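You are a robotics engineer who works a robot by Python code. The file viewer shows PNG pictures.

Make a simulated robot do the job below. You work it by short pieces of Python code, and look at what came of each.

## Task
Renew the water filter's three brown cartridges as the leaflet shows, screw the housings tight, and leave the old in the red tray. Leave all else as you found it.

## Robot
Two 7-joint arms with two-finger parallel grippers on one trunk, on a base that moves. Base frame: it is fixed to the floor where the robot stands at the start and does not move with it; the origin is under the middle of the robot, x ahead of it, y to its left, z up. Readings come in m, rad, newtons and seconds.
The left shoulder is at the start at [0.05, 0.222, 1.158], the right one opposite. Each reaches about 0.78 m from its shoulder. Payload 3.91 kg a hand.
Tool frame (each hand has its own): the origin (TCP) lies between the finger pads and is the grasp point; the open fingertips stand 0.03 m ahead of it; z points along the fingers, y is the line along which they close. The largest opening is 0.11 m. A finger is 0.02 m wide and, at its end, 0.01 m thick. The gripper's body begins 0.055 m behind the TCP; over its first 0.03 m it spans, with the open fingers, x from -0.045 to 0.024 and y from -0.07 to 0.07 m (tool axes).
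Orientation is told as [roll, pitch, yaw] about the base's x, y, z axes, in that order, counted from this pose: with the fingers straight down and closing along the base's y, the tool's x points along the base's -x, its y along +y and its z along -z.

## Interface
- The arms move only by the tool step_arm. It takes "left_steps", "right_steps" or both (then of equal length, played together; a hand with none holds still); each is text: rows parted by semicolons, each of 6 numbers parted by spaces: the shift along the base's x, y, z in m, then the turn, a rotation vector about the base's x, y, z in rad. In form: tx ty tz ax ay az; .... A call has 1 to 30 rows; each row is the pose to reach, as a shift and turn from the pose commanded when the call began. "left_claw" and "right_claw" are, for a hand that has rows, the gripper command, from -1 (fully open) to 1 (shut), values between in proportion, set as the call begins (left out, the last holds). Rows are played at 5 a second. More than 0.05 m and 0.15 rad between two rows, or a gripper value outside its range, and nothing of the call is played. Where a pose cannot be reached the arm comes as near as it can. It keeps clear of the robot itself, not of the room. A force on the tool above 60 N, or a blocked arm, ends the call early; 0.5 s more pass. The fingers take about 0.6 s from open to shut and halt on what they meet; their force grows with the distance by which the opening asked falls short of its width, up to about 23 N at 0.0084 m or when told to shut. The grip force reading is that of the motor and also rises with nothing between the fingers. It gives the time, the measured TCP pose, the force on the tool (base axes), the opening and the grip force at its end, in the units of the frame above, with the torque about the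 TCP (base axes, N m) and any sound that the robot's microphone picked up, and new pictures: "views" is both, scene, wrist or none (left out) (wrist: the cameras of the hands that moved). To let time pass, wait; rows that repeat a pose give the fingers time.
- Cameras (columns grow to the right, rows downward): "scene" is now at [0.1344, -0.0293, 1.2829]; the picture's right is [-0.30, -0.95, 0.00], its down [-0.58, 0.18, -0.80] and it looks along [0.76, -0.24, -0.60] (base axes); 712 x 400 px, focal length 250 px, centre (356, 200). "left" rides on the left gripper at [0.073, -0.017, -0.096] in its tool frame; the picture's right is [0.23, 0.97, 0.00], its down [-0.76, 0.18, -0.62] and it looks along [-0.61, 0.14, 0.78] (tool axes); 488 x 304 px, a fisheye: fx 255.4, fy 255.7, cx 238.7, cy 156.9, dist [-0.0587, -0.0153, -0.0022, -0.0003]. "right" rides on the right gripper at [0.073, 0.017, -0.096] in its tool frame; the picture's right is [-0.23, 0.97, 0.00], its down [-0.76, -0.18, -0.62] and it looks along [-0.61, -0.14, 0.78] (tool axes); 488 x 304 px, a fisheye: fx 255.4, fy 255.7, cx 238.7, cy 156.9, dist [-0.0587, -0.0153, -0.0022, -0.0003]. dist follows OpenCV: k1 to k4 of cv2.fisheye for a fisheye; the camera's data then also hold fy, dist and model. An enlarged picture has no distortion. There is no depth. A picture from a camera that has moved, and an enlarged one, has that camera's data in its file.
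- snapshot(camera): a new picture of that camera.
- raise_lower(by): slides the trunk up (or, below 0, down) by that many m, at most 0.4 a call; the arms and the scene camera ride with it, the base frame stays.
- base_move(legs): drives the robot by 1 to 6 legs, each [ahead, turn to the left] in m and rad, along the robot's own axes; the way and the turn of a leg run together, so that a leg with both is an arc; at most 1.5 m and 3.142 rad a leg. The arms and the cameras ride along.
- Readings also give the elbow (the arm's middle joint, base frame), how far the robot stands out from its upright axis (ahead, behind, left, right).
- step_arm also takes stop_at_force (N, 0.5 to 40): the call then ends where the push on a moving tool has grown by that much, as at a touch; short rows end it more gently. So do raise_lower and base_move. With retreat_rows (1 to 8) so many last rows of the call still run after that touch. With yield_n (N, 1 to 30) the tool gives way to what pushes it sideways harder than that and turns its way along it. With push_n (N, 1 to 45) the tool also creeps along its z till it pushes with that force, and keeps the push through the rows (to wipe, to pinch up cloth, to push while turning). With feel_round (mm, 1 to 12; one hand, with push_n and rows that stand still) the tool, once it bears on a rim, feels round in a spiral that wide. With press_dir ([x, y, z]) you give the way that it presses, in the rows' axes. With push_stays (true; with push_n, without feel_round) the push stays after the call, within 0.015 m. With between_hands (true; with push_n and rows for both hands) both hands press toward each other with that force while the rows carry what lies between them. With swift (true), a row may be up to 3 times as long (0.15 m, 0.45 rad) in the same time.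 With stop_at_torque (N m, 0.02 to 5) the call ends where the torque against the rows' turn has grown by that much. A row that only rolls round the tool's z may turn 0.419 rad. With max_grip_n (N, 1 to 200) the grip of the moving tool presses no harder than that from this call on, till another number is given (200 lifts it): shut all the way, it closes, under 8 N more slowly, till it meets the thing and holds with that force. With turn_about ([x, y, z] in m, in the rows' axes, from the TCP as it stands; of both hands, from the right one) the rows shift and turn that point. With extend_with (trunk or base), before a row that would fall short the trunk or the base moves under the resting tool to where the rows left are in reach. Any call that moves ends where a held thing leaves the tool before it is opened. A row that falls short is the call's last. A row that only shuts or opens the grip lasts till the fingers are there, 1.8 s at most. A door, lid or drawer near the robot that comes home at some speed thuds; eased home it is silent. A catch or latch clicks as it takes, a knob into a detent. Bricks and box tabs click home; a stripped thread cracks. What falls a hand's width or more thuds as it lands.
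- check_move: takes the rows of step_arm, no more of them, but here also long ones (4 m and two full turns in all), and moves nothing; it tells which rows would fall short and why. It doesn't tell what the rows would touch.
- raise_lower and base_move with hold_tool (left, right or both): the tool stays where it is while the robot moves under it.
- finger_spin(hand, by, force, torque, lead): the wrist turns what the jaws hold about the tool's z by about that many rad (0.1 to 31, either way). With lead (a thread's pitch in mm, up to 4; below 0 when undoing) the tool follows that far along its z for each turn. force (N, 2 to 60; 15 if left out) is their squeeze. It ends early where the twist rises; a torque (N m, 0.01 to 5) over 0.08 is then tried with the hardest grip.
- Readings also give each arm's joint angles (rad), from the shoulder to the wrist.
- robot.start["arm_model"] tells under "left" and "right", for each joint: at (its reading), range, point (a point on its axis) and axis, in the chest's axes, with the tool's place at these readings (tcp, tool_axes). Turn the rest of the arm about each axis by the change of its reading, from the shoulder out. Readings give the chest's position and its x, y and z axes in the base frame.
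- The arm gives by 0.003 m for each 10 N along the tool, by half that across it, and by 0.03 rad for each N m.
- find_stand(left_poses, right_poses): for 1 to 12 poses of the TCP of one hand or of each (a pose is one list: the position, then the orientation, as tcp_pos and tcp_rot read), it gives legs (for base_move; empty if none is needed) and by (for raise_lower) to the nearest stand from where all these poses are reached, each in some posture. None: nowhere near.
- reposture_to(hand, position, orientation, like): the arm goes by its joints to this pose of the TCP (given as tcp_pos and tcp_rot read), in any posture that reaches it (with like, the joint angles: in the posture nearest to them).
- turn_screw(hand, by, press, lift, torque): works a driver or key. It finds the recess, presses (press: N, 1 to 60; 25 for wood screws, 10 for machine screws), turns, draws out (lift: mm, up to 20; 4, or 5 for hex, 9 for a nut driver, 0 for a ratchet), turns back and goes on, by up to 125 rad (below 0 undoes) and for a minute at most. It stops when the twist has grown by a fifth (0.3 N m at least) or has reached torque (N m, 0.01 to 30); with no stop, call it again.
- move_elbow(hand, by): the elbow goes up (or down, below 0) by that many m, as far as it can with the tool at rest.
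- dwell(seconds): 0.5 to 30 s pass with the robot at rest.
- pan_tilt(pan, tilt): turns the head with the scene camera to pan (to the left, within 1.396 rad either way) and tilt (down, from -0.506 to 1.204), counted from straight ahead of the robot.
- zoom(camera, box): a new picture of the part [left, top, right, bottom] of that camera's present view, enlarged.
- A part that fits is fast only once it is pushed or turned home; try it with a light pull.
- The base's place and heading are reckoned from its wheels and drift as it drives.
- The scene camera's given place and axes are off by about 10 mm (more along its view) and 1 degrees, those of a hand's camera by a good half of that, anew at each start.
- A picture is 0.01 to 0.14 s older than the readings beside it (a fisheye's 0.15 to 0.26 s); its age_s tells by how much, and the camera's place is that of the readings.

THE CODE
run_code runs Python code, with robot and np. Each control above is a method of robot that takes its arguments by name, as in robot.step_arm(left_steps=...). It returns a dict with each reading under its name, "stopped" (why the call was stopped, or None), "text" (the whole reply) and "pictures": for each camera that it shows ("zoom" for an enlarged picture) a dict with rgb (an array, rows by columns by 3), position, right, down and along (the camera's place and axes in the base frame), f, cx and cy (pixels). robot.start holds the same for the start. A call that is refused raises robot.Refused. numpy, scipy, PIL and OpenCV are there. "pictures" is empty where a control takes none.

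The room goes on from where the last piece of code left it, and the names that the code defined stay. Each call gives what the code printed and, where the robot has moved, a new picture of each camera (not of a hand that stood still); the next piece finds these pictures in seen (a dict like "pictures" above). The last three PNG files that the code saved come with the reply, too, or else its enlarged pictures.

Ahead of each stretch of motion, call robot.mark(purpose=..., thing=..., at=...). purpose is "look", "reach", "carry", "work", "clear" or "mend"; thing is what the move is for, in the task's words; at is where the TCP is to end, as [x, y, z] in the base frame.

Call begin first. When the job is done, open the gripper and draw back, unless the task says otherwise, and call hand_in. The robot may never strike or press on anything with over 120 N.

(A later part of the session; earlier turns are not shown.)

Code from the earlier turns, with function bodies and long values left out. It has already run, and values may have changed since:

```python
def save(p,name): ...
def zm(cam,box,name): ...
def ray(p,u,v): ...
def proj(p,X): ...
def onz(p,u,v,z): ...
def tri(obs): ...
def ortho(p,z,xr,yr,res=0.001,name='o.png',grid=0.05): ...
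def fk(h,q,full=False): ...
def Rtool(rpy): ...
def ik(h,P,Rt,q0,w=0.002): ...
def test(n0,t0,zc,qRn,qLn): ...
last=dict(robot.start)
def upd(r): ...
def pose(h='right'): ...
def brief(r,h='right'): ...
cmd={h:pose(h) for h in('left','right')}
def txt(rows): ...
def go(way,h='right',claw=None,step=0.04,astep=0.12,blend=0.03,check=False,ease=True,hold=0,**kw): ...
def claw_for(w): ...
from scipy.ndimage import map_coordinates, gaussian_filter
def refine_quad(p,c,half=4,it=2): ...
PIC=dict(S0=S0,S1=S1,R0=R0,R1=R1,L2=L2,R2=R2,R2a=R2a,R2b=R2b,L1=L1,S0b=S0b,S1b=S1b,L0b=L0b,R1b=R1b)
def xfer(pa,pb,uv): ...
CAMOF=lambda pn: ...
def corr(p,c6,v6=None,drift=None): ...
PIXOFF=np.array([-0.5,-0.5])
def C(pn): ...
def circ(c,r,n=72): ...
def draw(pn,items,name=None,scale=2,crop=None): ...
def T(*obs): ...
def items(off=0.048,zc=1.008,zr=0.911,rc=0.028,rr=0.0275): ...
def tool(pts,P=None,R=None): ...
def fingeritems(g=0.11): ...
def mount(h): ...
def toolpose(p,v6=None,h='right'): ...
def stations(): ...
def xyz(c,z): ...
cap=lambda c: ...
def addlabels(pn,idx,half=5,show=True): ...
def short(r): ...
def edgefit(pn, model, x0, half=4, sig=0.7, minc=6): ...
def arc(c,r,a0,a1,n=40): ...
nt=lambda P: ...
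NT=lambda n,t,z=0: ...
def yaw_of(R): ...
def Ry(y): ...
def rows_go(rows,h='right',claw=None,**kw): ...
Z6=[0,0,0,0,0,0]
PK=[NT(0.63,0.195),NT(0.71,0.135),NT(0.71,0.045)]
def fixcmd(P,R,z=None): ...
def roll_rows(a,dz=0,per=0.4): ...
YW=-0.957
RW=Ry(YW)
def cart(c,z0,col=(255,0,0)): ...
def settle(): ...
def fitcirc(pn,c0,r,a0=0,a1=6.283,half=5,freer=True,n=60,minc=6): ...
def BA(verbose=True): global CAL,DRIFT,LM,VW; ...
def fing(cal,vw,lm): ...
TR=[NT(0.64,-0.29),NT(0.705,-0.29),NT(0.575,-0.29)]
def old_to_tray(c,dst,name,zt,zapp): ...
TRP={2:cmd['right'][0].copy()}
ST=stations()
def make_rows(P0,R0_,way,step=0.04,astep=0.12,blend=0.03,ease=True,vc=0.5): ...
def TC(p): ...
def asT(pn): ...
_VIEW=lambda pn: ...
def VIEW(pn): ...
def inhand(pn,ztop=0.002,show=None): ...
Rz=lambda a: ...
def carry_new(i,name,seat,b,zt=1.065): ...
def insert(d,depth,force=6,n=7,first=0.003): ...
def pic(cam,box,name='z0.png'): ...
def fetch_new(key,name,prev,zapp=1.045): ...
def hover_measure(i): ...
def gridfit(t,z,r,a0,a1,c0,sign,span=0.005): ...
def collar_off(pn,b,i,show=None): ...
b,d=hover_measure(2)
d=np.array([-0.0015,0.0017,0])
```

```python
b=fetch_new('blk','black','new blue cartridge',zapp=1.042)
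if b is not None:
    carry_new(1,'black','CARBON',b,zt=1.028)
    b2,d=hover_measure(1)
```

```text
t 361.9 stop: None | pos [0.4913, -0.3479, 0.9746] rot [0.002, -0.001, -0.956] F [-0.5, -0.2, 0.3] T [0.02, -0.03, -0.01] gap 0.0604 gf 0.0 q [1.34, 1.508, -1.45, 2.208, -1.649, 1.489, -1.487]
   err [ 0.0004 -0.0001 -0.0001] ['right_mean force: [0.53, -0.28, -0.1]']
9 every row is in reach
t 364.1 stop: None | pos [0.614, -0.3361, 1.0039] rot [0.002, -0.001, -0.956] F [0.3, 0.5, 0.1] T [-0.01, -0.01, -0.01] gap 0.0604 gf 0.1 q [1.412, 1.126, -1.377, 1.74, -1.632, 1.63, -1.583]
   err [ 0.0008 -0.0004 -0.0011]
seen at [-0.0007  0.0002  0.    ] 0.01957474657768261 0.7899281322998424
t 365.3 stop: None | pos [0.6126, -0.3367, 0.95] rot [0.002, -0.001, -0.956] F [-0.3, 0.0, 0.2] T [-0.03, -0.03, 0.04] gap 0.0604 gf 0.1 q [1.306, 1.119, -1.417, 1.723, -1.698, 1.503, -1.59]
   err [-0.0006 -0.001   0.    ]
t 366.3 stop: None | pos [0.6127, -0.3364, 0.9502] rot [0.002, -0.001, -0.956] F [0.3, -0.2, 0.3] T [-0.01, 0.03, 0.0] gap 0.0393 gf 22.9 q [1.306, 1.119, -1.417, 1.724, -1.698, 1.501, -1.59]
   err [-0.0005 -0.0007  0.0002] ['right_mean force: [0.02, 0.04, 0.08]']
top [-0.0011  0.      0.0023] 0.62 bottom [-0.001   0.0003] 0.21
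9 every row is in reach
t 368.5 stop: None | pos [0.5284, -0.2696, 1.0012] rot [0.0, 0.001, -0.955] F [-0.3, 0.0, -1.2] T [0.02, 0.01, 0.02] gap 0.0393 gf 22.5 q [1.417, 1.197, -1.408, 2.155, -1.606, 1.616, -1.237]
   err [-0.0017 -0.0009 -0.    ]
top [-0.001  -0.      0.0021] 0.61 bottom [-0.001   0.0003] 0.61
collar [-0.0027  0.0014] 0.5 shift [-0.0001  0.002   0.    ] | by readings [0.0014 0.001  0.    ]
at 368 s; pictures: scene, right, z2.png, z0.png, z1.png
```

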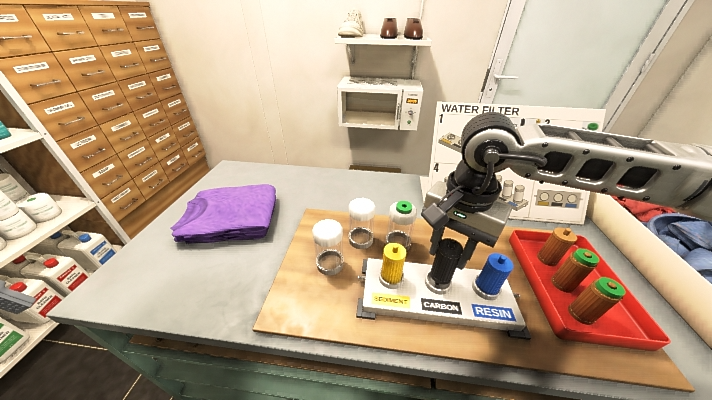

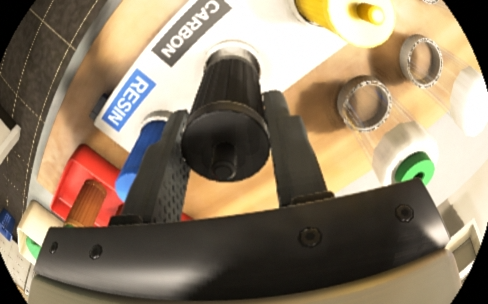

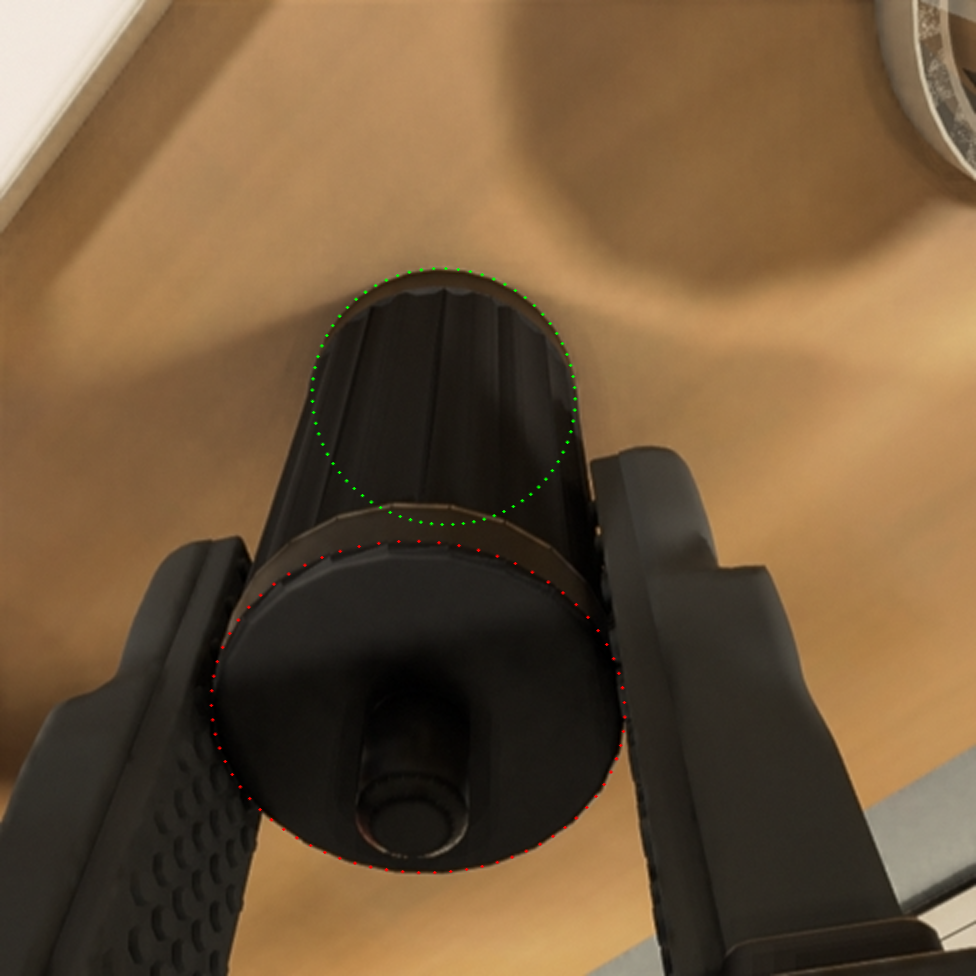

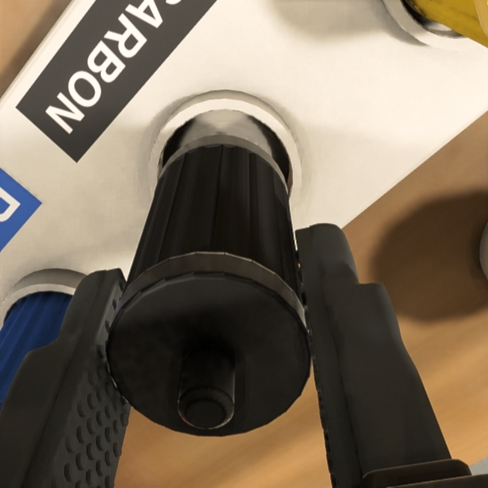

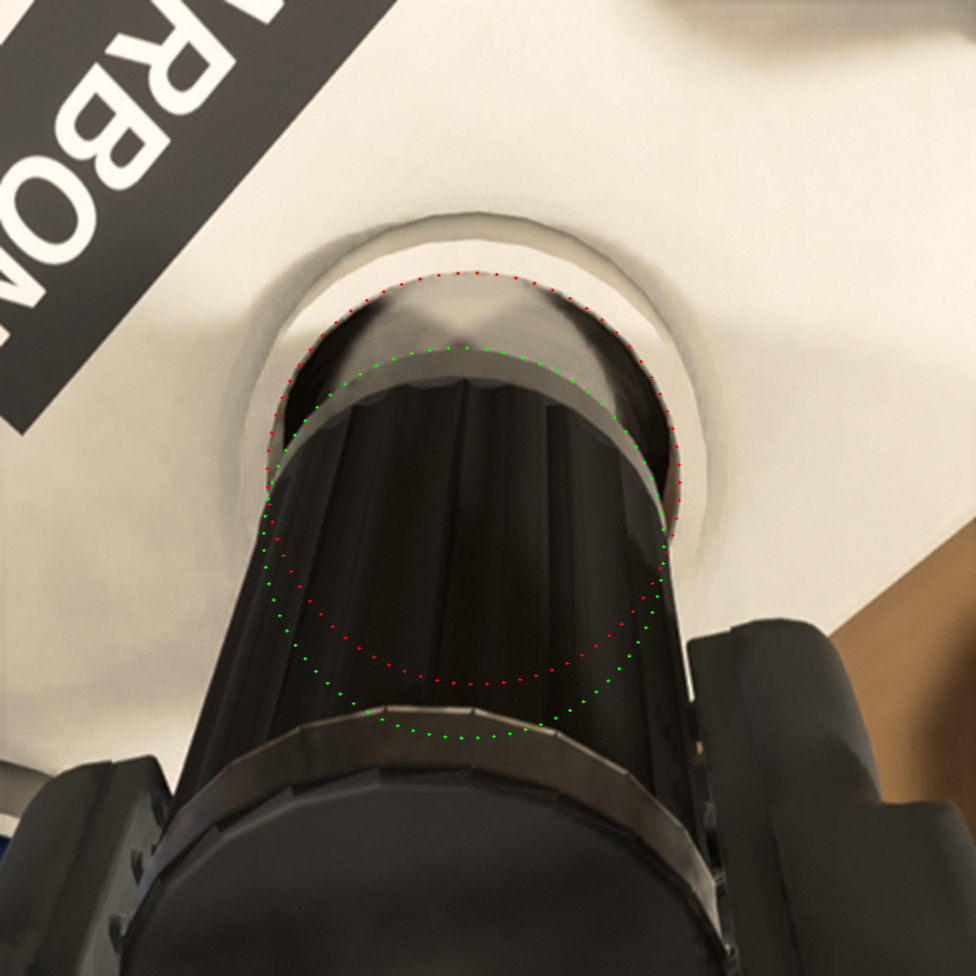

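```python
d=np.array([0.0002,0.0018,0])
robot.mark(purpose='work',thing='new black cartridge (press onto the CARBON peg)',at=list(xyz(cmd['right'][0]+d,0.976)))
r=insert(d,0.030,force=8)
print('bottom z',last['right_tcp_pos'][2]-0.0778)
assert r['stopped'] and last['right_tcp_pos'][2]<0.978
robot.mark(purpose='clear',thing='new black cartridge',at=list(xyz(cmd['right'][0],1.04)))
r=rows_go([Z6],claw=claw_for(0.056))
pl=pic('left',[225,140,310,225],'z2.png'); ps=pic('scene',[365,190,525,325],'z1.png'); ps2=pic('scene',[520,215,650,335],'z3.png')
addlabels(pl,[0],4,False); addlabels(ps,[0,1,2],3,False); BA(False)
RG0,rr,e=fitcirc(ps,xyz(PK[2],0.992),0.017,half=6); print('parked ring',RG0,rr,e)
VW[VIEW(ps2)]=VW[VIEW(ps)]
RGT={}
for i in(0,2):
    c,rr,e=fitcirc(ps2,xyz(TR[i],0.9655),0.017,half=8); c,rr,e=fitcirc(ps2,c,0.017,half=3); print('tray ring',i,c,c-TRP[i],rr,e); RGT[i]=c
draw(ps2,[(circ(c,0.017),(255,255,0)) for c in RGT.values()],'z3.png',scale=1);
```

```text
time: 370.6
right_tcp_pos: [0.53, -0.2676, 0.9768]
right_tcp_rot: [-0.002, -0.001, -0.955]
right_force: [-1.6, 0.2, 0.8]
right_wrist_torque: [-0.12, 0.05, 0.01]
right_finger_gap: 0.0393
right_finger_force: 22.7
right_joint angles: [1.361, 1.187, -1.436, 2.15, -1.669, 1.566, -1.232]
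right joints allow a turn about the tool's z of: [4.189, -1.745]
stopped in row 7 (right hand): the force on the tool changed by as much as was asked; the commanded pose now lies on the row's line, as far along as the tool got
bottom z 0.899
t 371.2 stop: None | pos [0.5303, -0.2655, 0.9762] rot [-0.002, -0.001, -0.955] F [0.6, 0.2, 0.2] T [0.01, 0.04, 0.03] gap 0.0557 gf 0.0 q [1.361, 1.183, -1.436, 2.149, -1.669, 1.566, -1.229]
   err [ 0.      0.0014 -0.0006] ['right_mean force: [0.01, -0.15, 0.24]']
parked ring [ 0.6651 -0.2495  0.992 ] 0.016813638718894016 0.37546160614348695
tray ring 0 [ 0.4649 -0.5267  0.9655] [0.0001 0.0002 0.0111] 0.016994073064704466 0.15918953776570177
tray ring 2 [ 0.4061 -0.5008  0.9655] [ 0.0005 -0.0006  0.0137] 0.01696273899657743 0.20228915812175252
at 371 s; pictures: scene, right, z2.png, z1.png, z3.png
```

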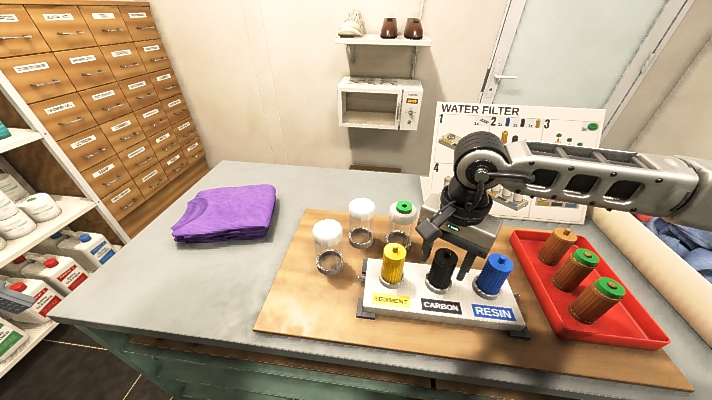

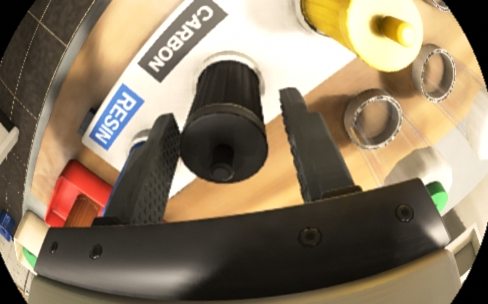

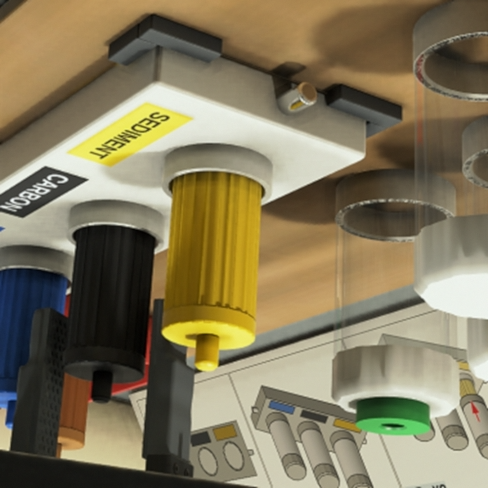

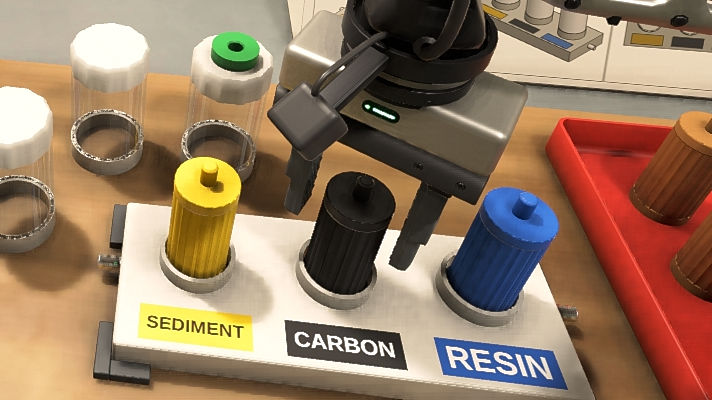

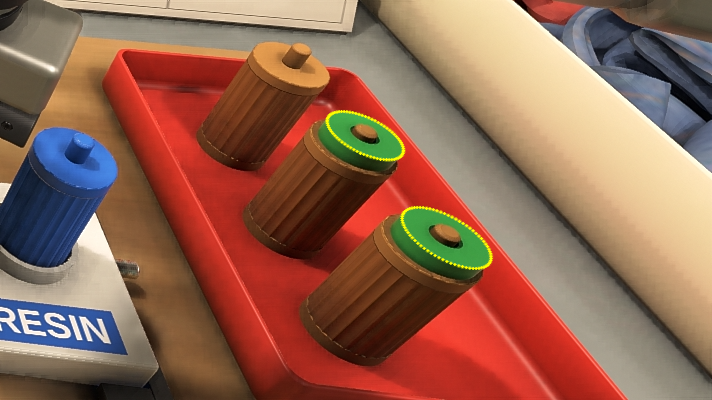

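```python
def ringhand(pn,show=None):
    t=asT(pn)
    x,e=edgefit(t,lambda x:arc(x,0.017,0,6.283,70),[0,0,-0.0217],half=12); x,e=edgefit(t,lambda x:arc(x,0.017,0,6.283,70),x,half=3)
    print('ring top',x,round(e,2)); 
    if show: draw(t,[(circ(x,0.017),(255,0,0))],show)
    return x
def spigot_off(pn,x,zt,show=None,sign=1):
    t=asT(pn); zc=0.9783-0.0008-zt
    y0=gridfit(t,zc-0.007,0.020,np.pi-0.9,np.pi+0.9,x[:2],sign,span=0.003) if False else x[:2]
    y,e=edgefit(t,lambda y:arc([y[0],y[1],zc],0.0198,np.pi-1.3,np.pi+1.3,50),y0,half=7,minc=3)
    y,e=edgefit(t,lambda y:arc([y[0],y[1],zc],0.0198,np.pi-1.3,np.pi+1.3,50),y,half=2.5,minc=3)
    if show: draw(t,[(circ(x,0.017),(255,0,0)),(circ([y[0],y[1],zc],0.0198),(0,255,255)),(circ([y[0],y[1],zc+0.0135],0.0048,30),(255,255,255))],show)
    d=Rz(yaw_of(cmd['right'][1]))@np.r_[y-x[:2],0]; print('cartridge',y,round(e,2),'shift',d); return d
print('reference:'); x=ringhand('R16'); spigot_off('R16',x,1.0095); x=ringhand('R17'); spigot_off('R17',x,1.0255,'z3.png')
def fetch_ring(c,name,zapp):
    P=cmd['right'][0]; zg=c[2]+0.0217
    robot.mark(purpose='reach',thing=name,at=list(xyz(c,zg)))
    way=[(xyz(P,zapp),RW),(xyz(c,zapp),RW),(xyz(c,zg),RW)]
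    assert 'every row' in go(way,check=True,blend=0.015)
    r=go(way,blend=0.015,hold=1); assert not r['stopped']
    pn=pic('right',[150,20,330,200]); x=ringhand(pn,'z1.png')
    if not(np.hypot(*x[:2])<0.003 and abs(x[2]+0.0217)<0.003): print('NOT AS EXPECTED'); return None
    r=rows_go([Z6],claw=1); assert abs(r['right_finger_gap']-0.033)<0.002
    pn=pic('right',[150,20,330,200]); return ringhand(pn,'z1.png')
def carry_ring(x,c,name,zt):
    P=cmd['right'][0]; tg=xyz(c,0)-Rz(YW)@xyz(x,0); zh=0.997+0.010-x[2]
    robot.mark(purpose='carry',thing='green ring (onto the new %s cartridge)'%name,at=list(xyz(tg,0.9883-x[2])))
    way=[(xyz(P,zt),RW),(xyz(tg,zt),RW),(xyz(tg,zh),RW)]
    assert 'every row' in go(way,check=True,blend=0.015)
    r=go(way,blend=0.015,hold=2); assert not r['stopped']
    pn=pic('right',[165,35,295,165]); x=ringhand(pn)
    zt_=(toolpose(PIC[pn])[0][2]+last['right_tcp_pos'][2]+cmd['right'][0][2])/3
    return x,spigot_off(pn,x,zt_,'z2.png')
CT={}
for i in range(3):
    c,rr,e=fitcirc(ps,xyz(ST[i],0.9778),0.0198,half=4); CT[i]=c; print('top',i,c-ST[i],rr,e)
x=fetch_ring(RG0,'green ring lying on the parked housing',1.052)
if x is not None: x,d=carry_ring(x,CT[0],'yellow',1.048)
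```

```text
reference:
ring top [-0.0002 -0.0001 -0.022 ] 0.44
cartridge [-0.001   0.0003] 0.86 shift [-0.0002  0.0009  0.    ]
ring top [-0.0001 -0.0001 -0.022 ] 0.42
cartridge [-0.0014  0.0006] 0.69 shift [-0.0002  0.0015  0.    ]
top 0 [0.0001 0.0007 0.0795] 0.019903604636856444 0.32770812966089247
top 1 [0.0003 0.0005 0.0795] 0.019532050325989 0.6002619056748004
top 2 [-0.0007  0.0002  0.0795] 0.019777074440918283 0.3107111676175052
10 every row is in reach
t 373.6 stop: None | pos [0.6636, -0.2481, 1.0123] rot [-0.005, 0.0, -0.956] F [0.3, -0.8, 0.8] T [0.0, -0.02, 0.02] gap 0.0557 gf 0.0 q [1.471, 0.813, -1.4, 1.557, -1.639, 1.67, -1.456]
   err [-0.0015  0.0014 -0.0014]
ring top [ 0.0013  0.0002 -0.0228] 0.29
t 374.6 stop: None | pos [0.6641, -0.2485, 1.0123] rot [-0.005, 0.0, -0.956] F [0.6, -0.3, 0.9] T [0.03, -0.02, 0.02] gap 0.0329 gf 23.1 q [1.471, 0.813, -1.4, 1.555, -1.641, 1.67, -1.457]
   err [-0.001   0.001  -0.0014] ['right_mean force: [-0.08, 0.18, -0.2]']
ring top [ 0.001  -0.0001 -0.0217] 0.62
7 every row is in reach
t 376.5 stop: None | pos [0.5668, -0.1844, 1.028] rot [-0.005, 0.001, -0.956] F [0.7, -0.4, 0.0] T [-0.02, -0.01, -0.01] gap 0.0329 gf 23.8 q [1.464, 0.855, -1.367, 2.004, -1.581, 1.714, -1.049]
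   err [ 0.0004 -0.0003 -0.0007]
ring top [ 0.0009 -0.0001 -0.0216] 0.37
cartridge [ 0.0002 -0.0011] 0.67 shift [-0.0012 -0.      0.    ]
at 377 s; pictures: scene, right, z1.png, z0.png, z2.png
```

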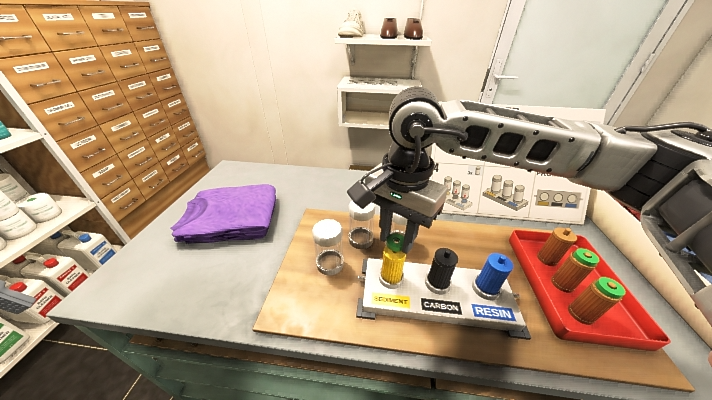

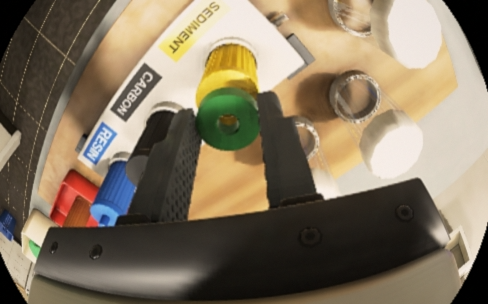

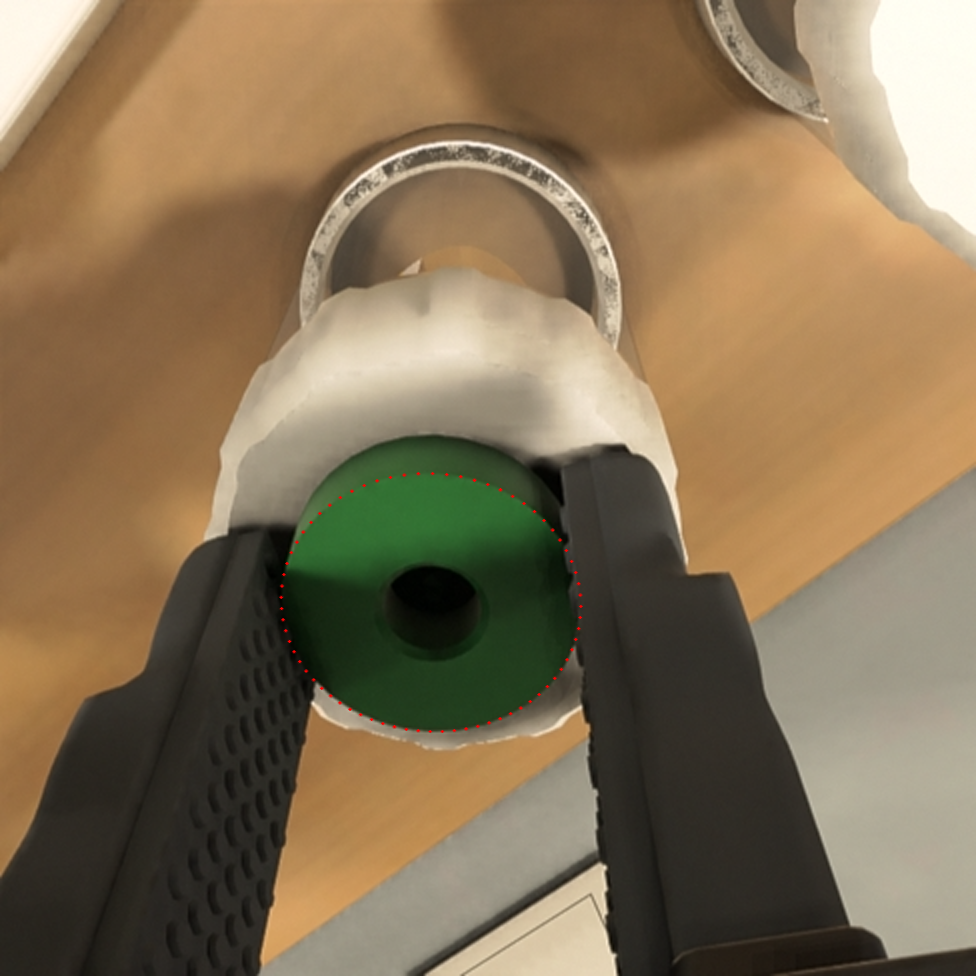

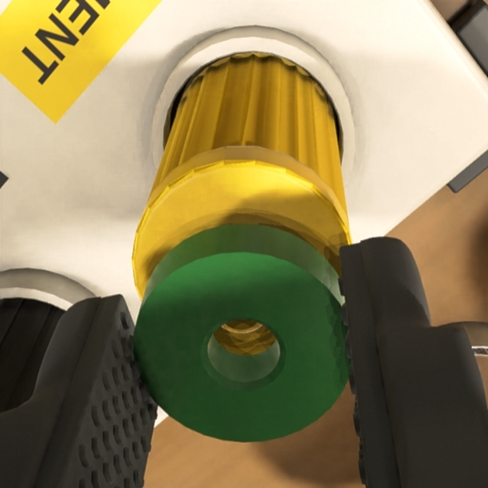

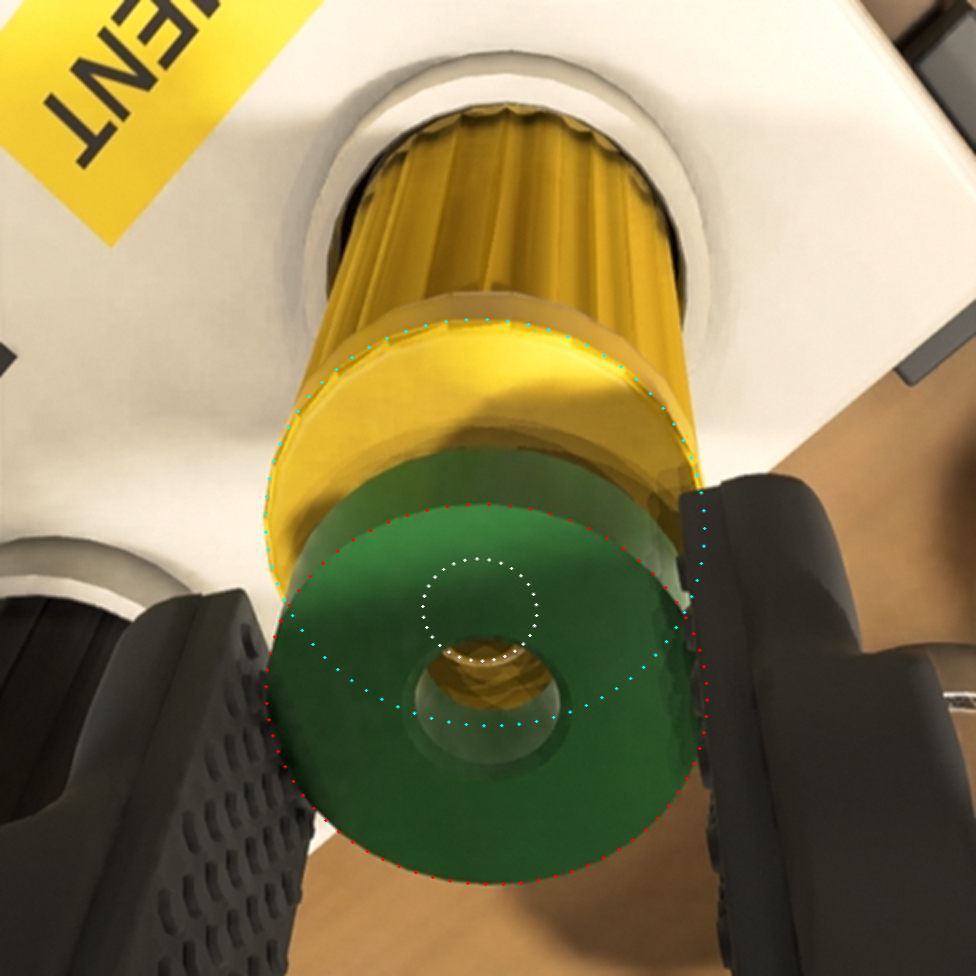

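```python
d=np.array([-0.001,-0.0003,0])
robot.mark(purpose='work',thing='green ring (slide onto the yellow cartridge)',at=list(xyz(cmd['right'][0]+d,1.0097)))
r=insert(d,0.023,force=5,n=7,first=0.002)
print('ring top z',last['right_tcp_pos'][2]+x[2])
pic('left',[238,160,290,215],'z2.png'); pn=pic('right',[165,35,295,165],'z1.png'); ringhand(pn)
```

```text
time: 378.6
right_tcp_pos: [0.5665, -0.1825, 1.0094]
right_tcp_rot: [-0.004, 0.0, -0.956]
right_force: [0.3, -0.2, 0.8]
right_wrist_torque: [0.0, -0.03, 0.02]
right_finger_gap: 0.0329
right_finger_force: 23.2
right_joint angles: [1.429, 0.859, -1.384, 2.014, -1.62, 1.684, -1.047]
right joints allow a turn about the tool's z of: [4.014, -1.92]
stopped in row 7 (right hand): the force on the tool changed by as much as was asked; the commanded pose now lies on the row's line, as far along as the tool got
ring top z 0.9878485798840954
ring top [ 0.0009 -0.0001 -0.0215] 0.39
at 379 s; pictures: scene, right, z2.png, z1.png
```

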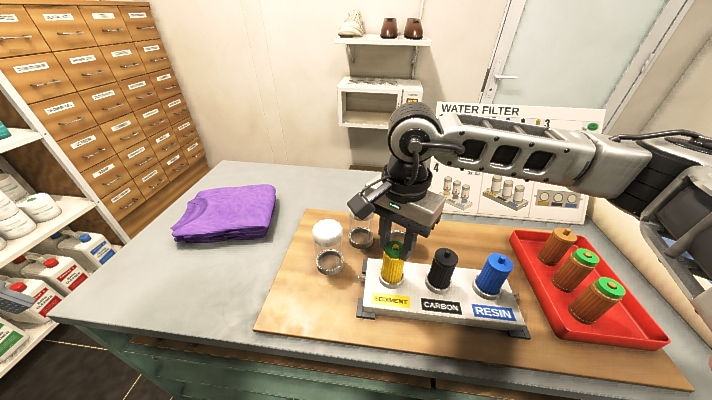

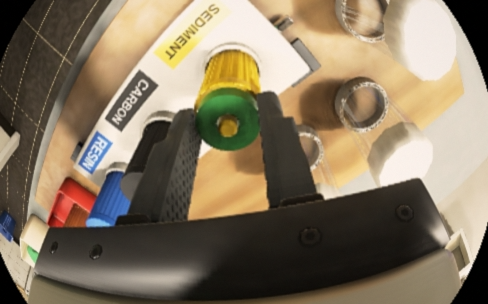

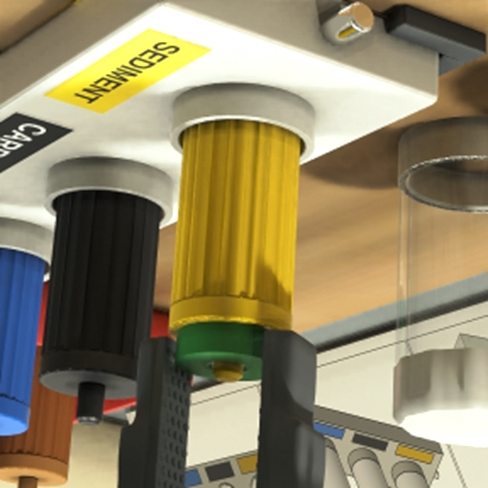

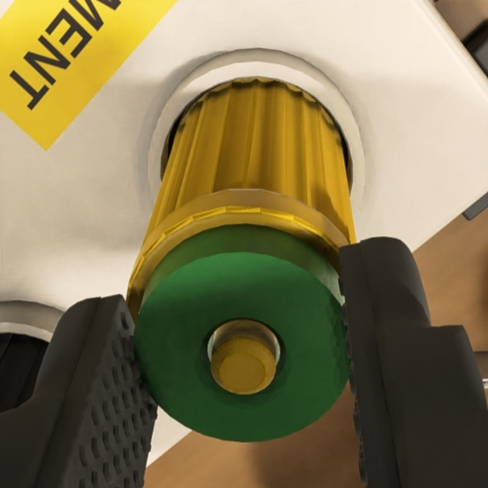

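```python
robot.mark(purpose='clear',thing='green ring on the yellow cartridge',at=list(xyz(cmd['right'][0],1.045)))
r=rows_go([Z6],claw=claw_for(0.056))
x=fetch_ring(RGT[0],'green ring on an old cartridge in the red tray',1.048)
if x is not None: x,d=carry_ring(x,CT[1],'black',1.05)
```

```text
t 379.1 stop: None | pos [0.5665, -0.1825, 1.0094] rot [-0.004, 0.0, -0.956] F [-1.0, -0.1, 0.0] T [-0.02, -0.03, -0.02] gap 0.056 gf 0.0 q [1.429, 0.859, -1.384, 2.014, -1.62, 1.684, -1.045]
   err [0.0011 0.0019 0.    ] ['right_mean force: [0.23, 0.4, 0.64]']
15 every row is in reach
t 382.5 stop: None | pos [0.464, -0.5253, 0.9872] rot [-0.005, 0.0, -0.956] F [0.0, 0.2, -0.3] T [-0.01, 0.01, -0.02] gap 0.056 gf 0.0 q [1.318, 1.787, -1.419, 1.822, -1.545, 1.466, -2.15]
   err [-0.0009  0.0014 -0.    ]
ring top [-0.0009  0.0001 -0.023 ] 0.38
t 383.5 stop: None | pos [0.464, -0.5252, 0.9871] rot [-0.004, 0.0, -0.956] F [0.0, 0.6, -0.3] T [0.0, -0.01, -0.02] gap 0.0329 gf 23.3 q [1.318, 1.787, -1.419, 1.822, -1.545, 1.466, -2.15]
   err [-0.0009  0.0015 -0.0001] ['right_mean force: [0.24, 0.18, -0.08]']
ring top [-0.0008 -0.0001 -0.0217] 0.56
12 every row is in reach
t 386.4 stop: None | pos [0.5328, -0.2664, 1.0282] rot [-0.005, 0.0, -0.956] F [0.0, -0.8, -0.3] T [0.0, 0.02, -0.02] gap 0.0329 gf 23.3 q [1.412, 1.176, -1.311, 2.147, -1.559, 1.702, -1.225]
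   err [ 0.0022  0.0014 -0.0005]
ring top [-0.0008 -0.0001 -0.0215] 0.33
cartridge [-0.0014 -0.0011] 0.36 shift [-0.0011 -0.0001  0.    ]
at 386 s; pictures: scene, right, z1.png, z0.png, z2.png
```

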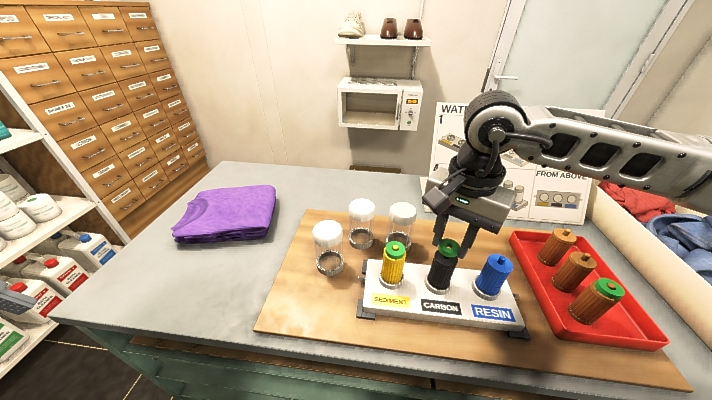

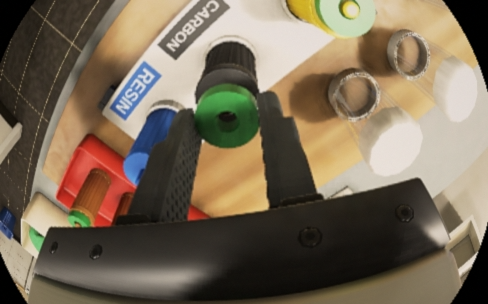

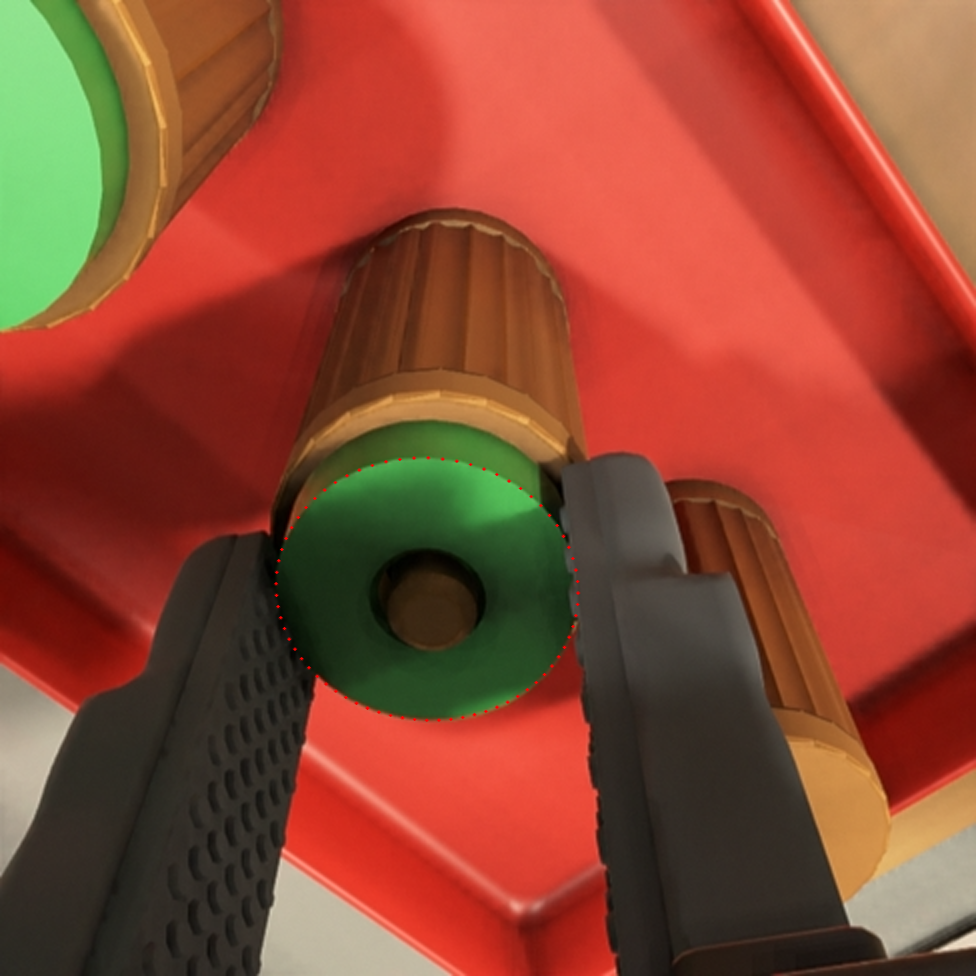

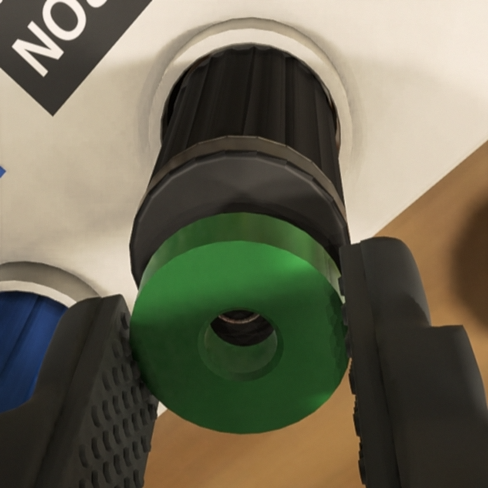

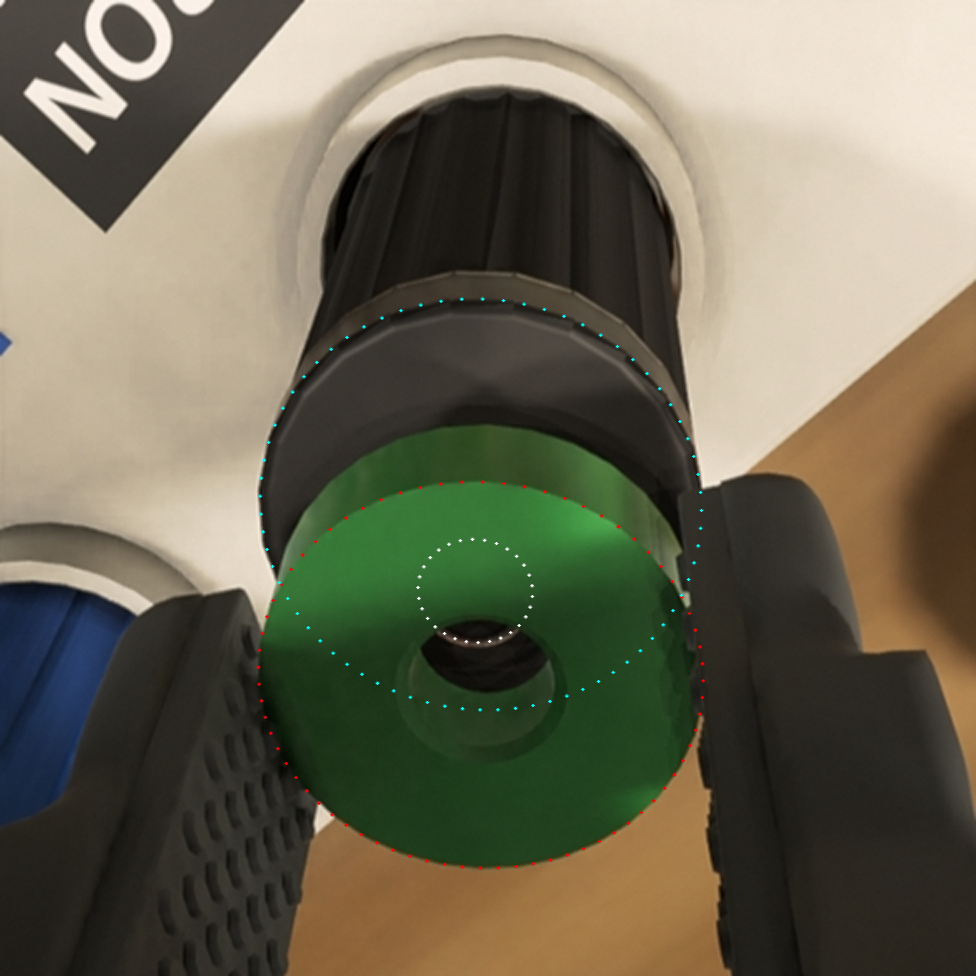

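```python
d=np.array([-0.0008,-0.0005,0])
robot.mark(purpose='work',thing='green ring (slide onto the black cartridge)',at=list(xyz(cmd['right'][0]+d,1.0097)))
r=insert(d,0.023,force=5,n=7,first=0.002)
zt=last['right_tcp_pos'][2]+x[2]; print('ring top z',zt)
pn=pic('right',[165,35,295,165],'z3.png')
if r['stopped'] and abs(zt-0.988)<0.0022:
    robot.mark(purpose='clear',thing='green ring on the black cartridge',at=list(xyz(cmd['right'][0],1.045)))
    r=rows_go([Z6],claw=claw_for(0.056))
    x=fetch_ring(RGT[2],'green ring on the last old cartridge in the red tray',1.048)
    if x is not None: x,d=carry_ring(x,CT[2],'blue',1.05)
    save(PIC[pn],'z3.png')
```

```text
time: 388.5
right_tcp_pos: [0.5312, -0.2675, 1.0088]
right_tcp_rot: [-0.004, 0.0, -0.956]
right_force: [-0.2, -0.8, 1.0]
right_wrist_torque: [0.0, 0.01, 0.01]
right_finger_gap: 0.0329
right_finger_force: 22.9
right_joint angles: [1.37, 1.183, -1.33, 2.152, -1.604, 1.66, -1.23]
right joints allow a turn about the tool's z of: [4.189, -1.745]
stopped in row 7 (right hand): the force on the tool changed by as much as was asked; the commanded pose now lies on the row's line, as far along as the tool got
ring top z 0.9872602230560693
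t 389.1 stop: None | pos [0.5312, -0.2675, 1.0087] rot [-0.004, 0.0, -0.956] F [1.2, 0.7, 0.3] T [0.0, -0.04, -0.02] gap 0.056 gf 0.1 q [1.37, 1.183, -1.33, 2.152, -1.604, 1.66, -1.23]
   err [ 0.0014  0.0008 -0.0001] ['right_mean force: [0.0, 0.18, 0.46]']
13 every row is in reach
t 392.1 stop: None | pos [0.4048, -0.5006, 0.9872] rot [-0.004, 0.0, -0.956] F [0.3, 0.2, 0.1] T [0.02, -0.03, 0.01] gap 0.056 gf 0.1 q [1.358, 1.988, -1.506, 2.066, -1.557, 1.419, -2.11]
   err [-0.0013  0.0002 -0.    ]
ring top [ 0.0002  0.0003 -0.0237] 0.33
t 393.2 stop: None | pos [0.405, -0.5003, 0.9871] rot [-0.004, 0.0, -0.956] F [0.1, 0.0, 0.0] T [-0.03, 0.03, 0.03] gap 0.0329 gf 22.7 q [1.358, 1.988, -1.506, 2.066, -1.559, 1.417, -2.11]
   err [-0.0011  0.0005 -0.0001] ['right_mean force: [0.19, 0.1, 0.02]']
ring top [ 0.0001 -0.0001 -0.0216] 0.49
10 every row is in reach
t 395.7 stop: None | pos [0.4941, -0.3482, 1.0274] rot [-0.004, 0.0, -0.956] F [-1.1, 1.0, 0.0] T [0.01, 0.0, -0.01] gap 0.0329 gf 23.0 q [1.304, 1.497, -1.208, 2.197, -1.529, 1.663, -1.491]
   err [ 0.002   0.0012 -0.0012]
ring top [ 0.0001 -0.0001 -0.0215] 0.38
cartridge [-0.0007 -0.0012] 0.99 shift [-0.0014  0.      0.    ]
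at 396 s; pictures: scene, right, z0.png, z2.png, z3.png
```

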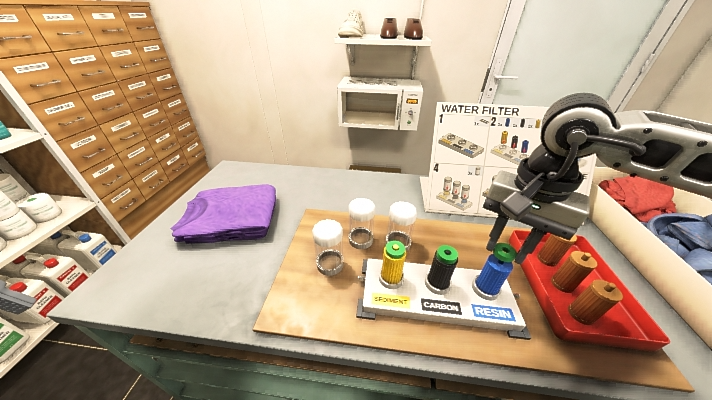

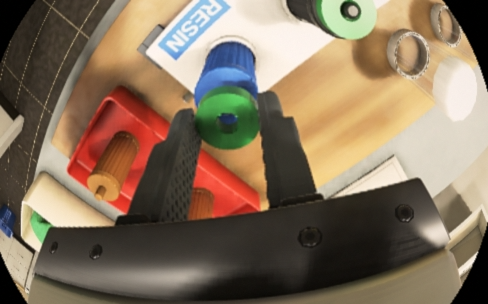

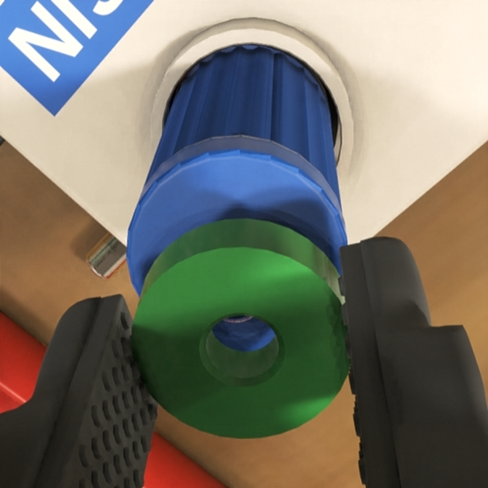

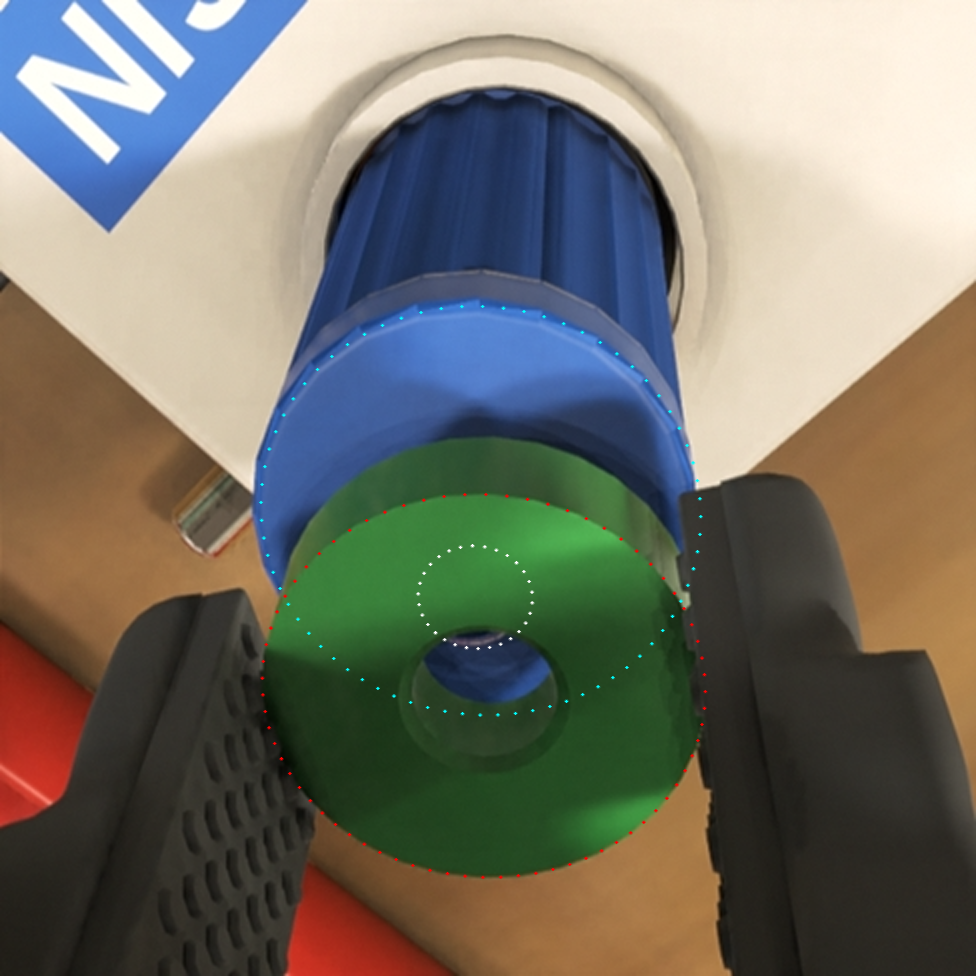

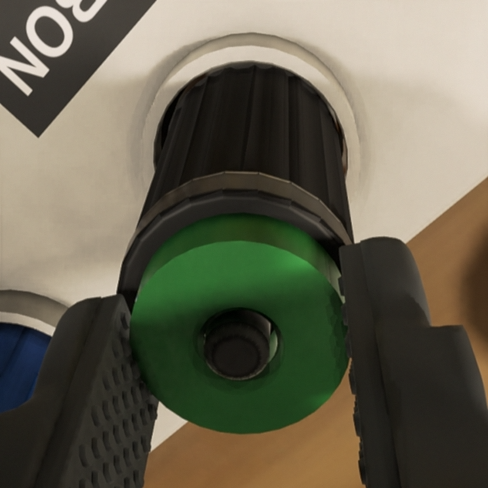

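```python
d=np.array([-0.0019,-0.0003,0])
robot.mark(purpose='work',thing='green ring (slide onto the blue cartridge)',at=list(xyz(cmd['right'][0]+d,1.0097)))
r=insert(d,0.023,force=5,n=7,first=0.002)
zt=last['right_tcp_pos'][2]+x[2]; print('ring top z',zt)
pn=pic('right',[165,35,295,165],'z1.png')
if r['stopped'] and abs(zt-0.988)<0.0025:
    robot.mark(purpose='clear',thing='green ring on the blue cartridge',at=list(xyz(cmd['right'][0],1.045)))
    r=rows_go([Z6],claw=claw_for(0.074))
pl=pic('left',[212,135,297,220],'z2.png'); ps=pic('scene',[300,185,470,305],'z0.png')
addlabels(pl,[0,1],4,False); BA(False)
ps1=pic('scene',[365,215,525,325],'z0.png'); addlabels(ps1,[0,1],3,False); BA(False); VW[VIEW(ps)]=VW[VIEW(ps1)]
HP={}
for i in range(3):
    c,rr,e=fitcirc(ps,xyz(PK[i],0.888),0.029,half=3); HP[i]=c; print('housing',i,c,c-PK[i],rr,e)
draw(ps,[(circ(c,0.029),(255,0,0)) for c in HP.values()]+[(circ(xyz(c,0.982),0.027),(255,0,0)) for c in HP.values()],'z3.png');
```

```text
time: 397.9
right_tcp_pos: [0.4905, -0.3487, 1.0088]
right_tcp_rot: [-0.004, 0.0, -0.956]
right_force: [-0.2, 0.3, 0.5]
right_wrist_torque: [-0.01, -0.01, 0.0]
right_finger_gap: 0.0329
right_finger_force: 22.7
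right_joint angles: [1.26, 1.511, -1.234, 2.21, -1.571, 1.604, -1.494]
right joints allow a turn about the tool's z of: [4.363, -1.396]
stopped in row 7 (right hand): the force on the tool changed by as much as was asked; the commanded pose now lies on the row's line, as far along as the tool got
ring top z 0.9873479242472614
t 398.4 stop: None | pos [0.4902, -0.3485, 1.0084] rot [-0.004, 0.0, -0.956] F [0.7, 0.4, -0.6] T [0.01, 0.0, 0.0] gap 0.0742 gf 0.1 q [1.258, 1.513, -1.234, 2.213, -1.571, 1.604, -1.492]
   err [-0.      0.0012 -0.0004] ['right_mean force: [-0.03, -0.19, 0.35]']
housing 0 [ 0.6548 -0.0805  0.888 ] [ 0.0002 -0.0001  0.888 ] 0.029347146192914796 0.5828182048710517
housing 1 [ 0.7045 -0.1674  0.888 ] [0.0016 0.0005 0.888 ] 0.028790016631775706 0.7659701356515459
housing 2 [ 0.6671 -0.2499  0.888 ] [0.001  0.0001 0.888 ] 0.029676345676552706 0.7090170917787032
at 398 s; pictures: scene, right, z2.png, z0.png, z3.png
```

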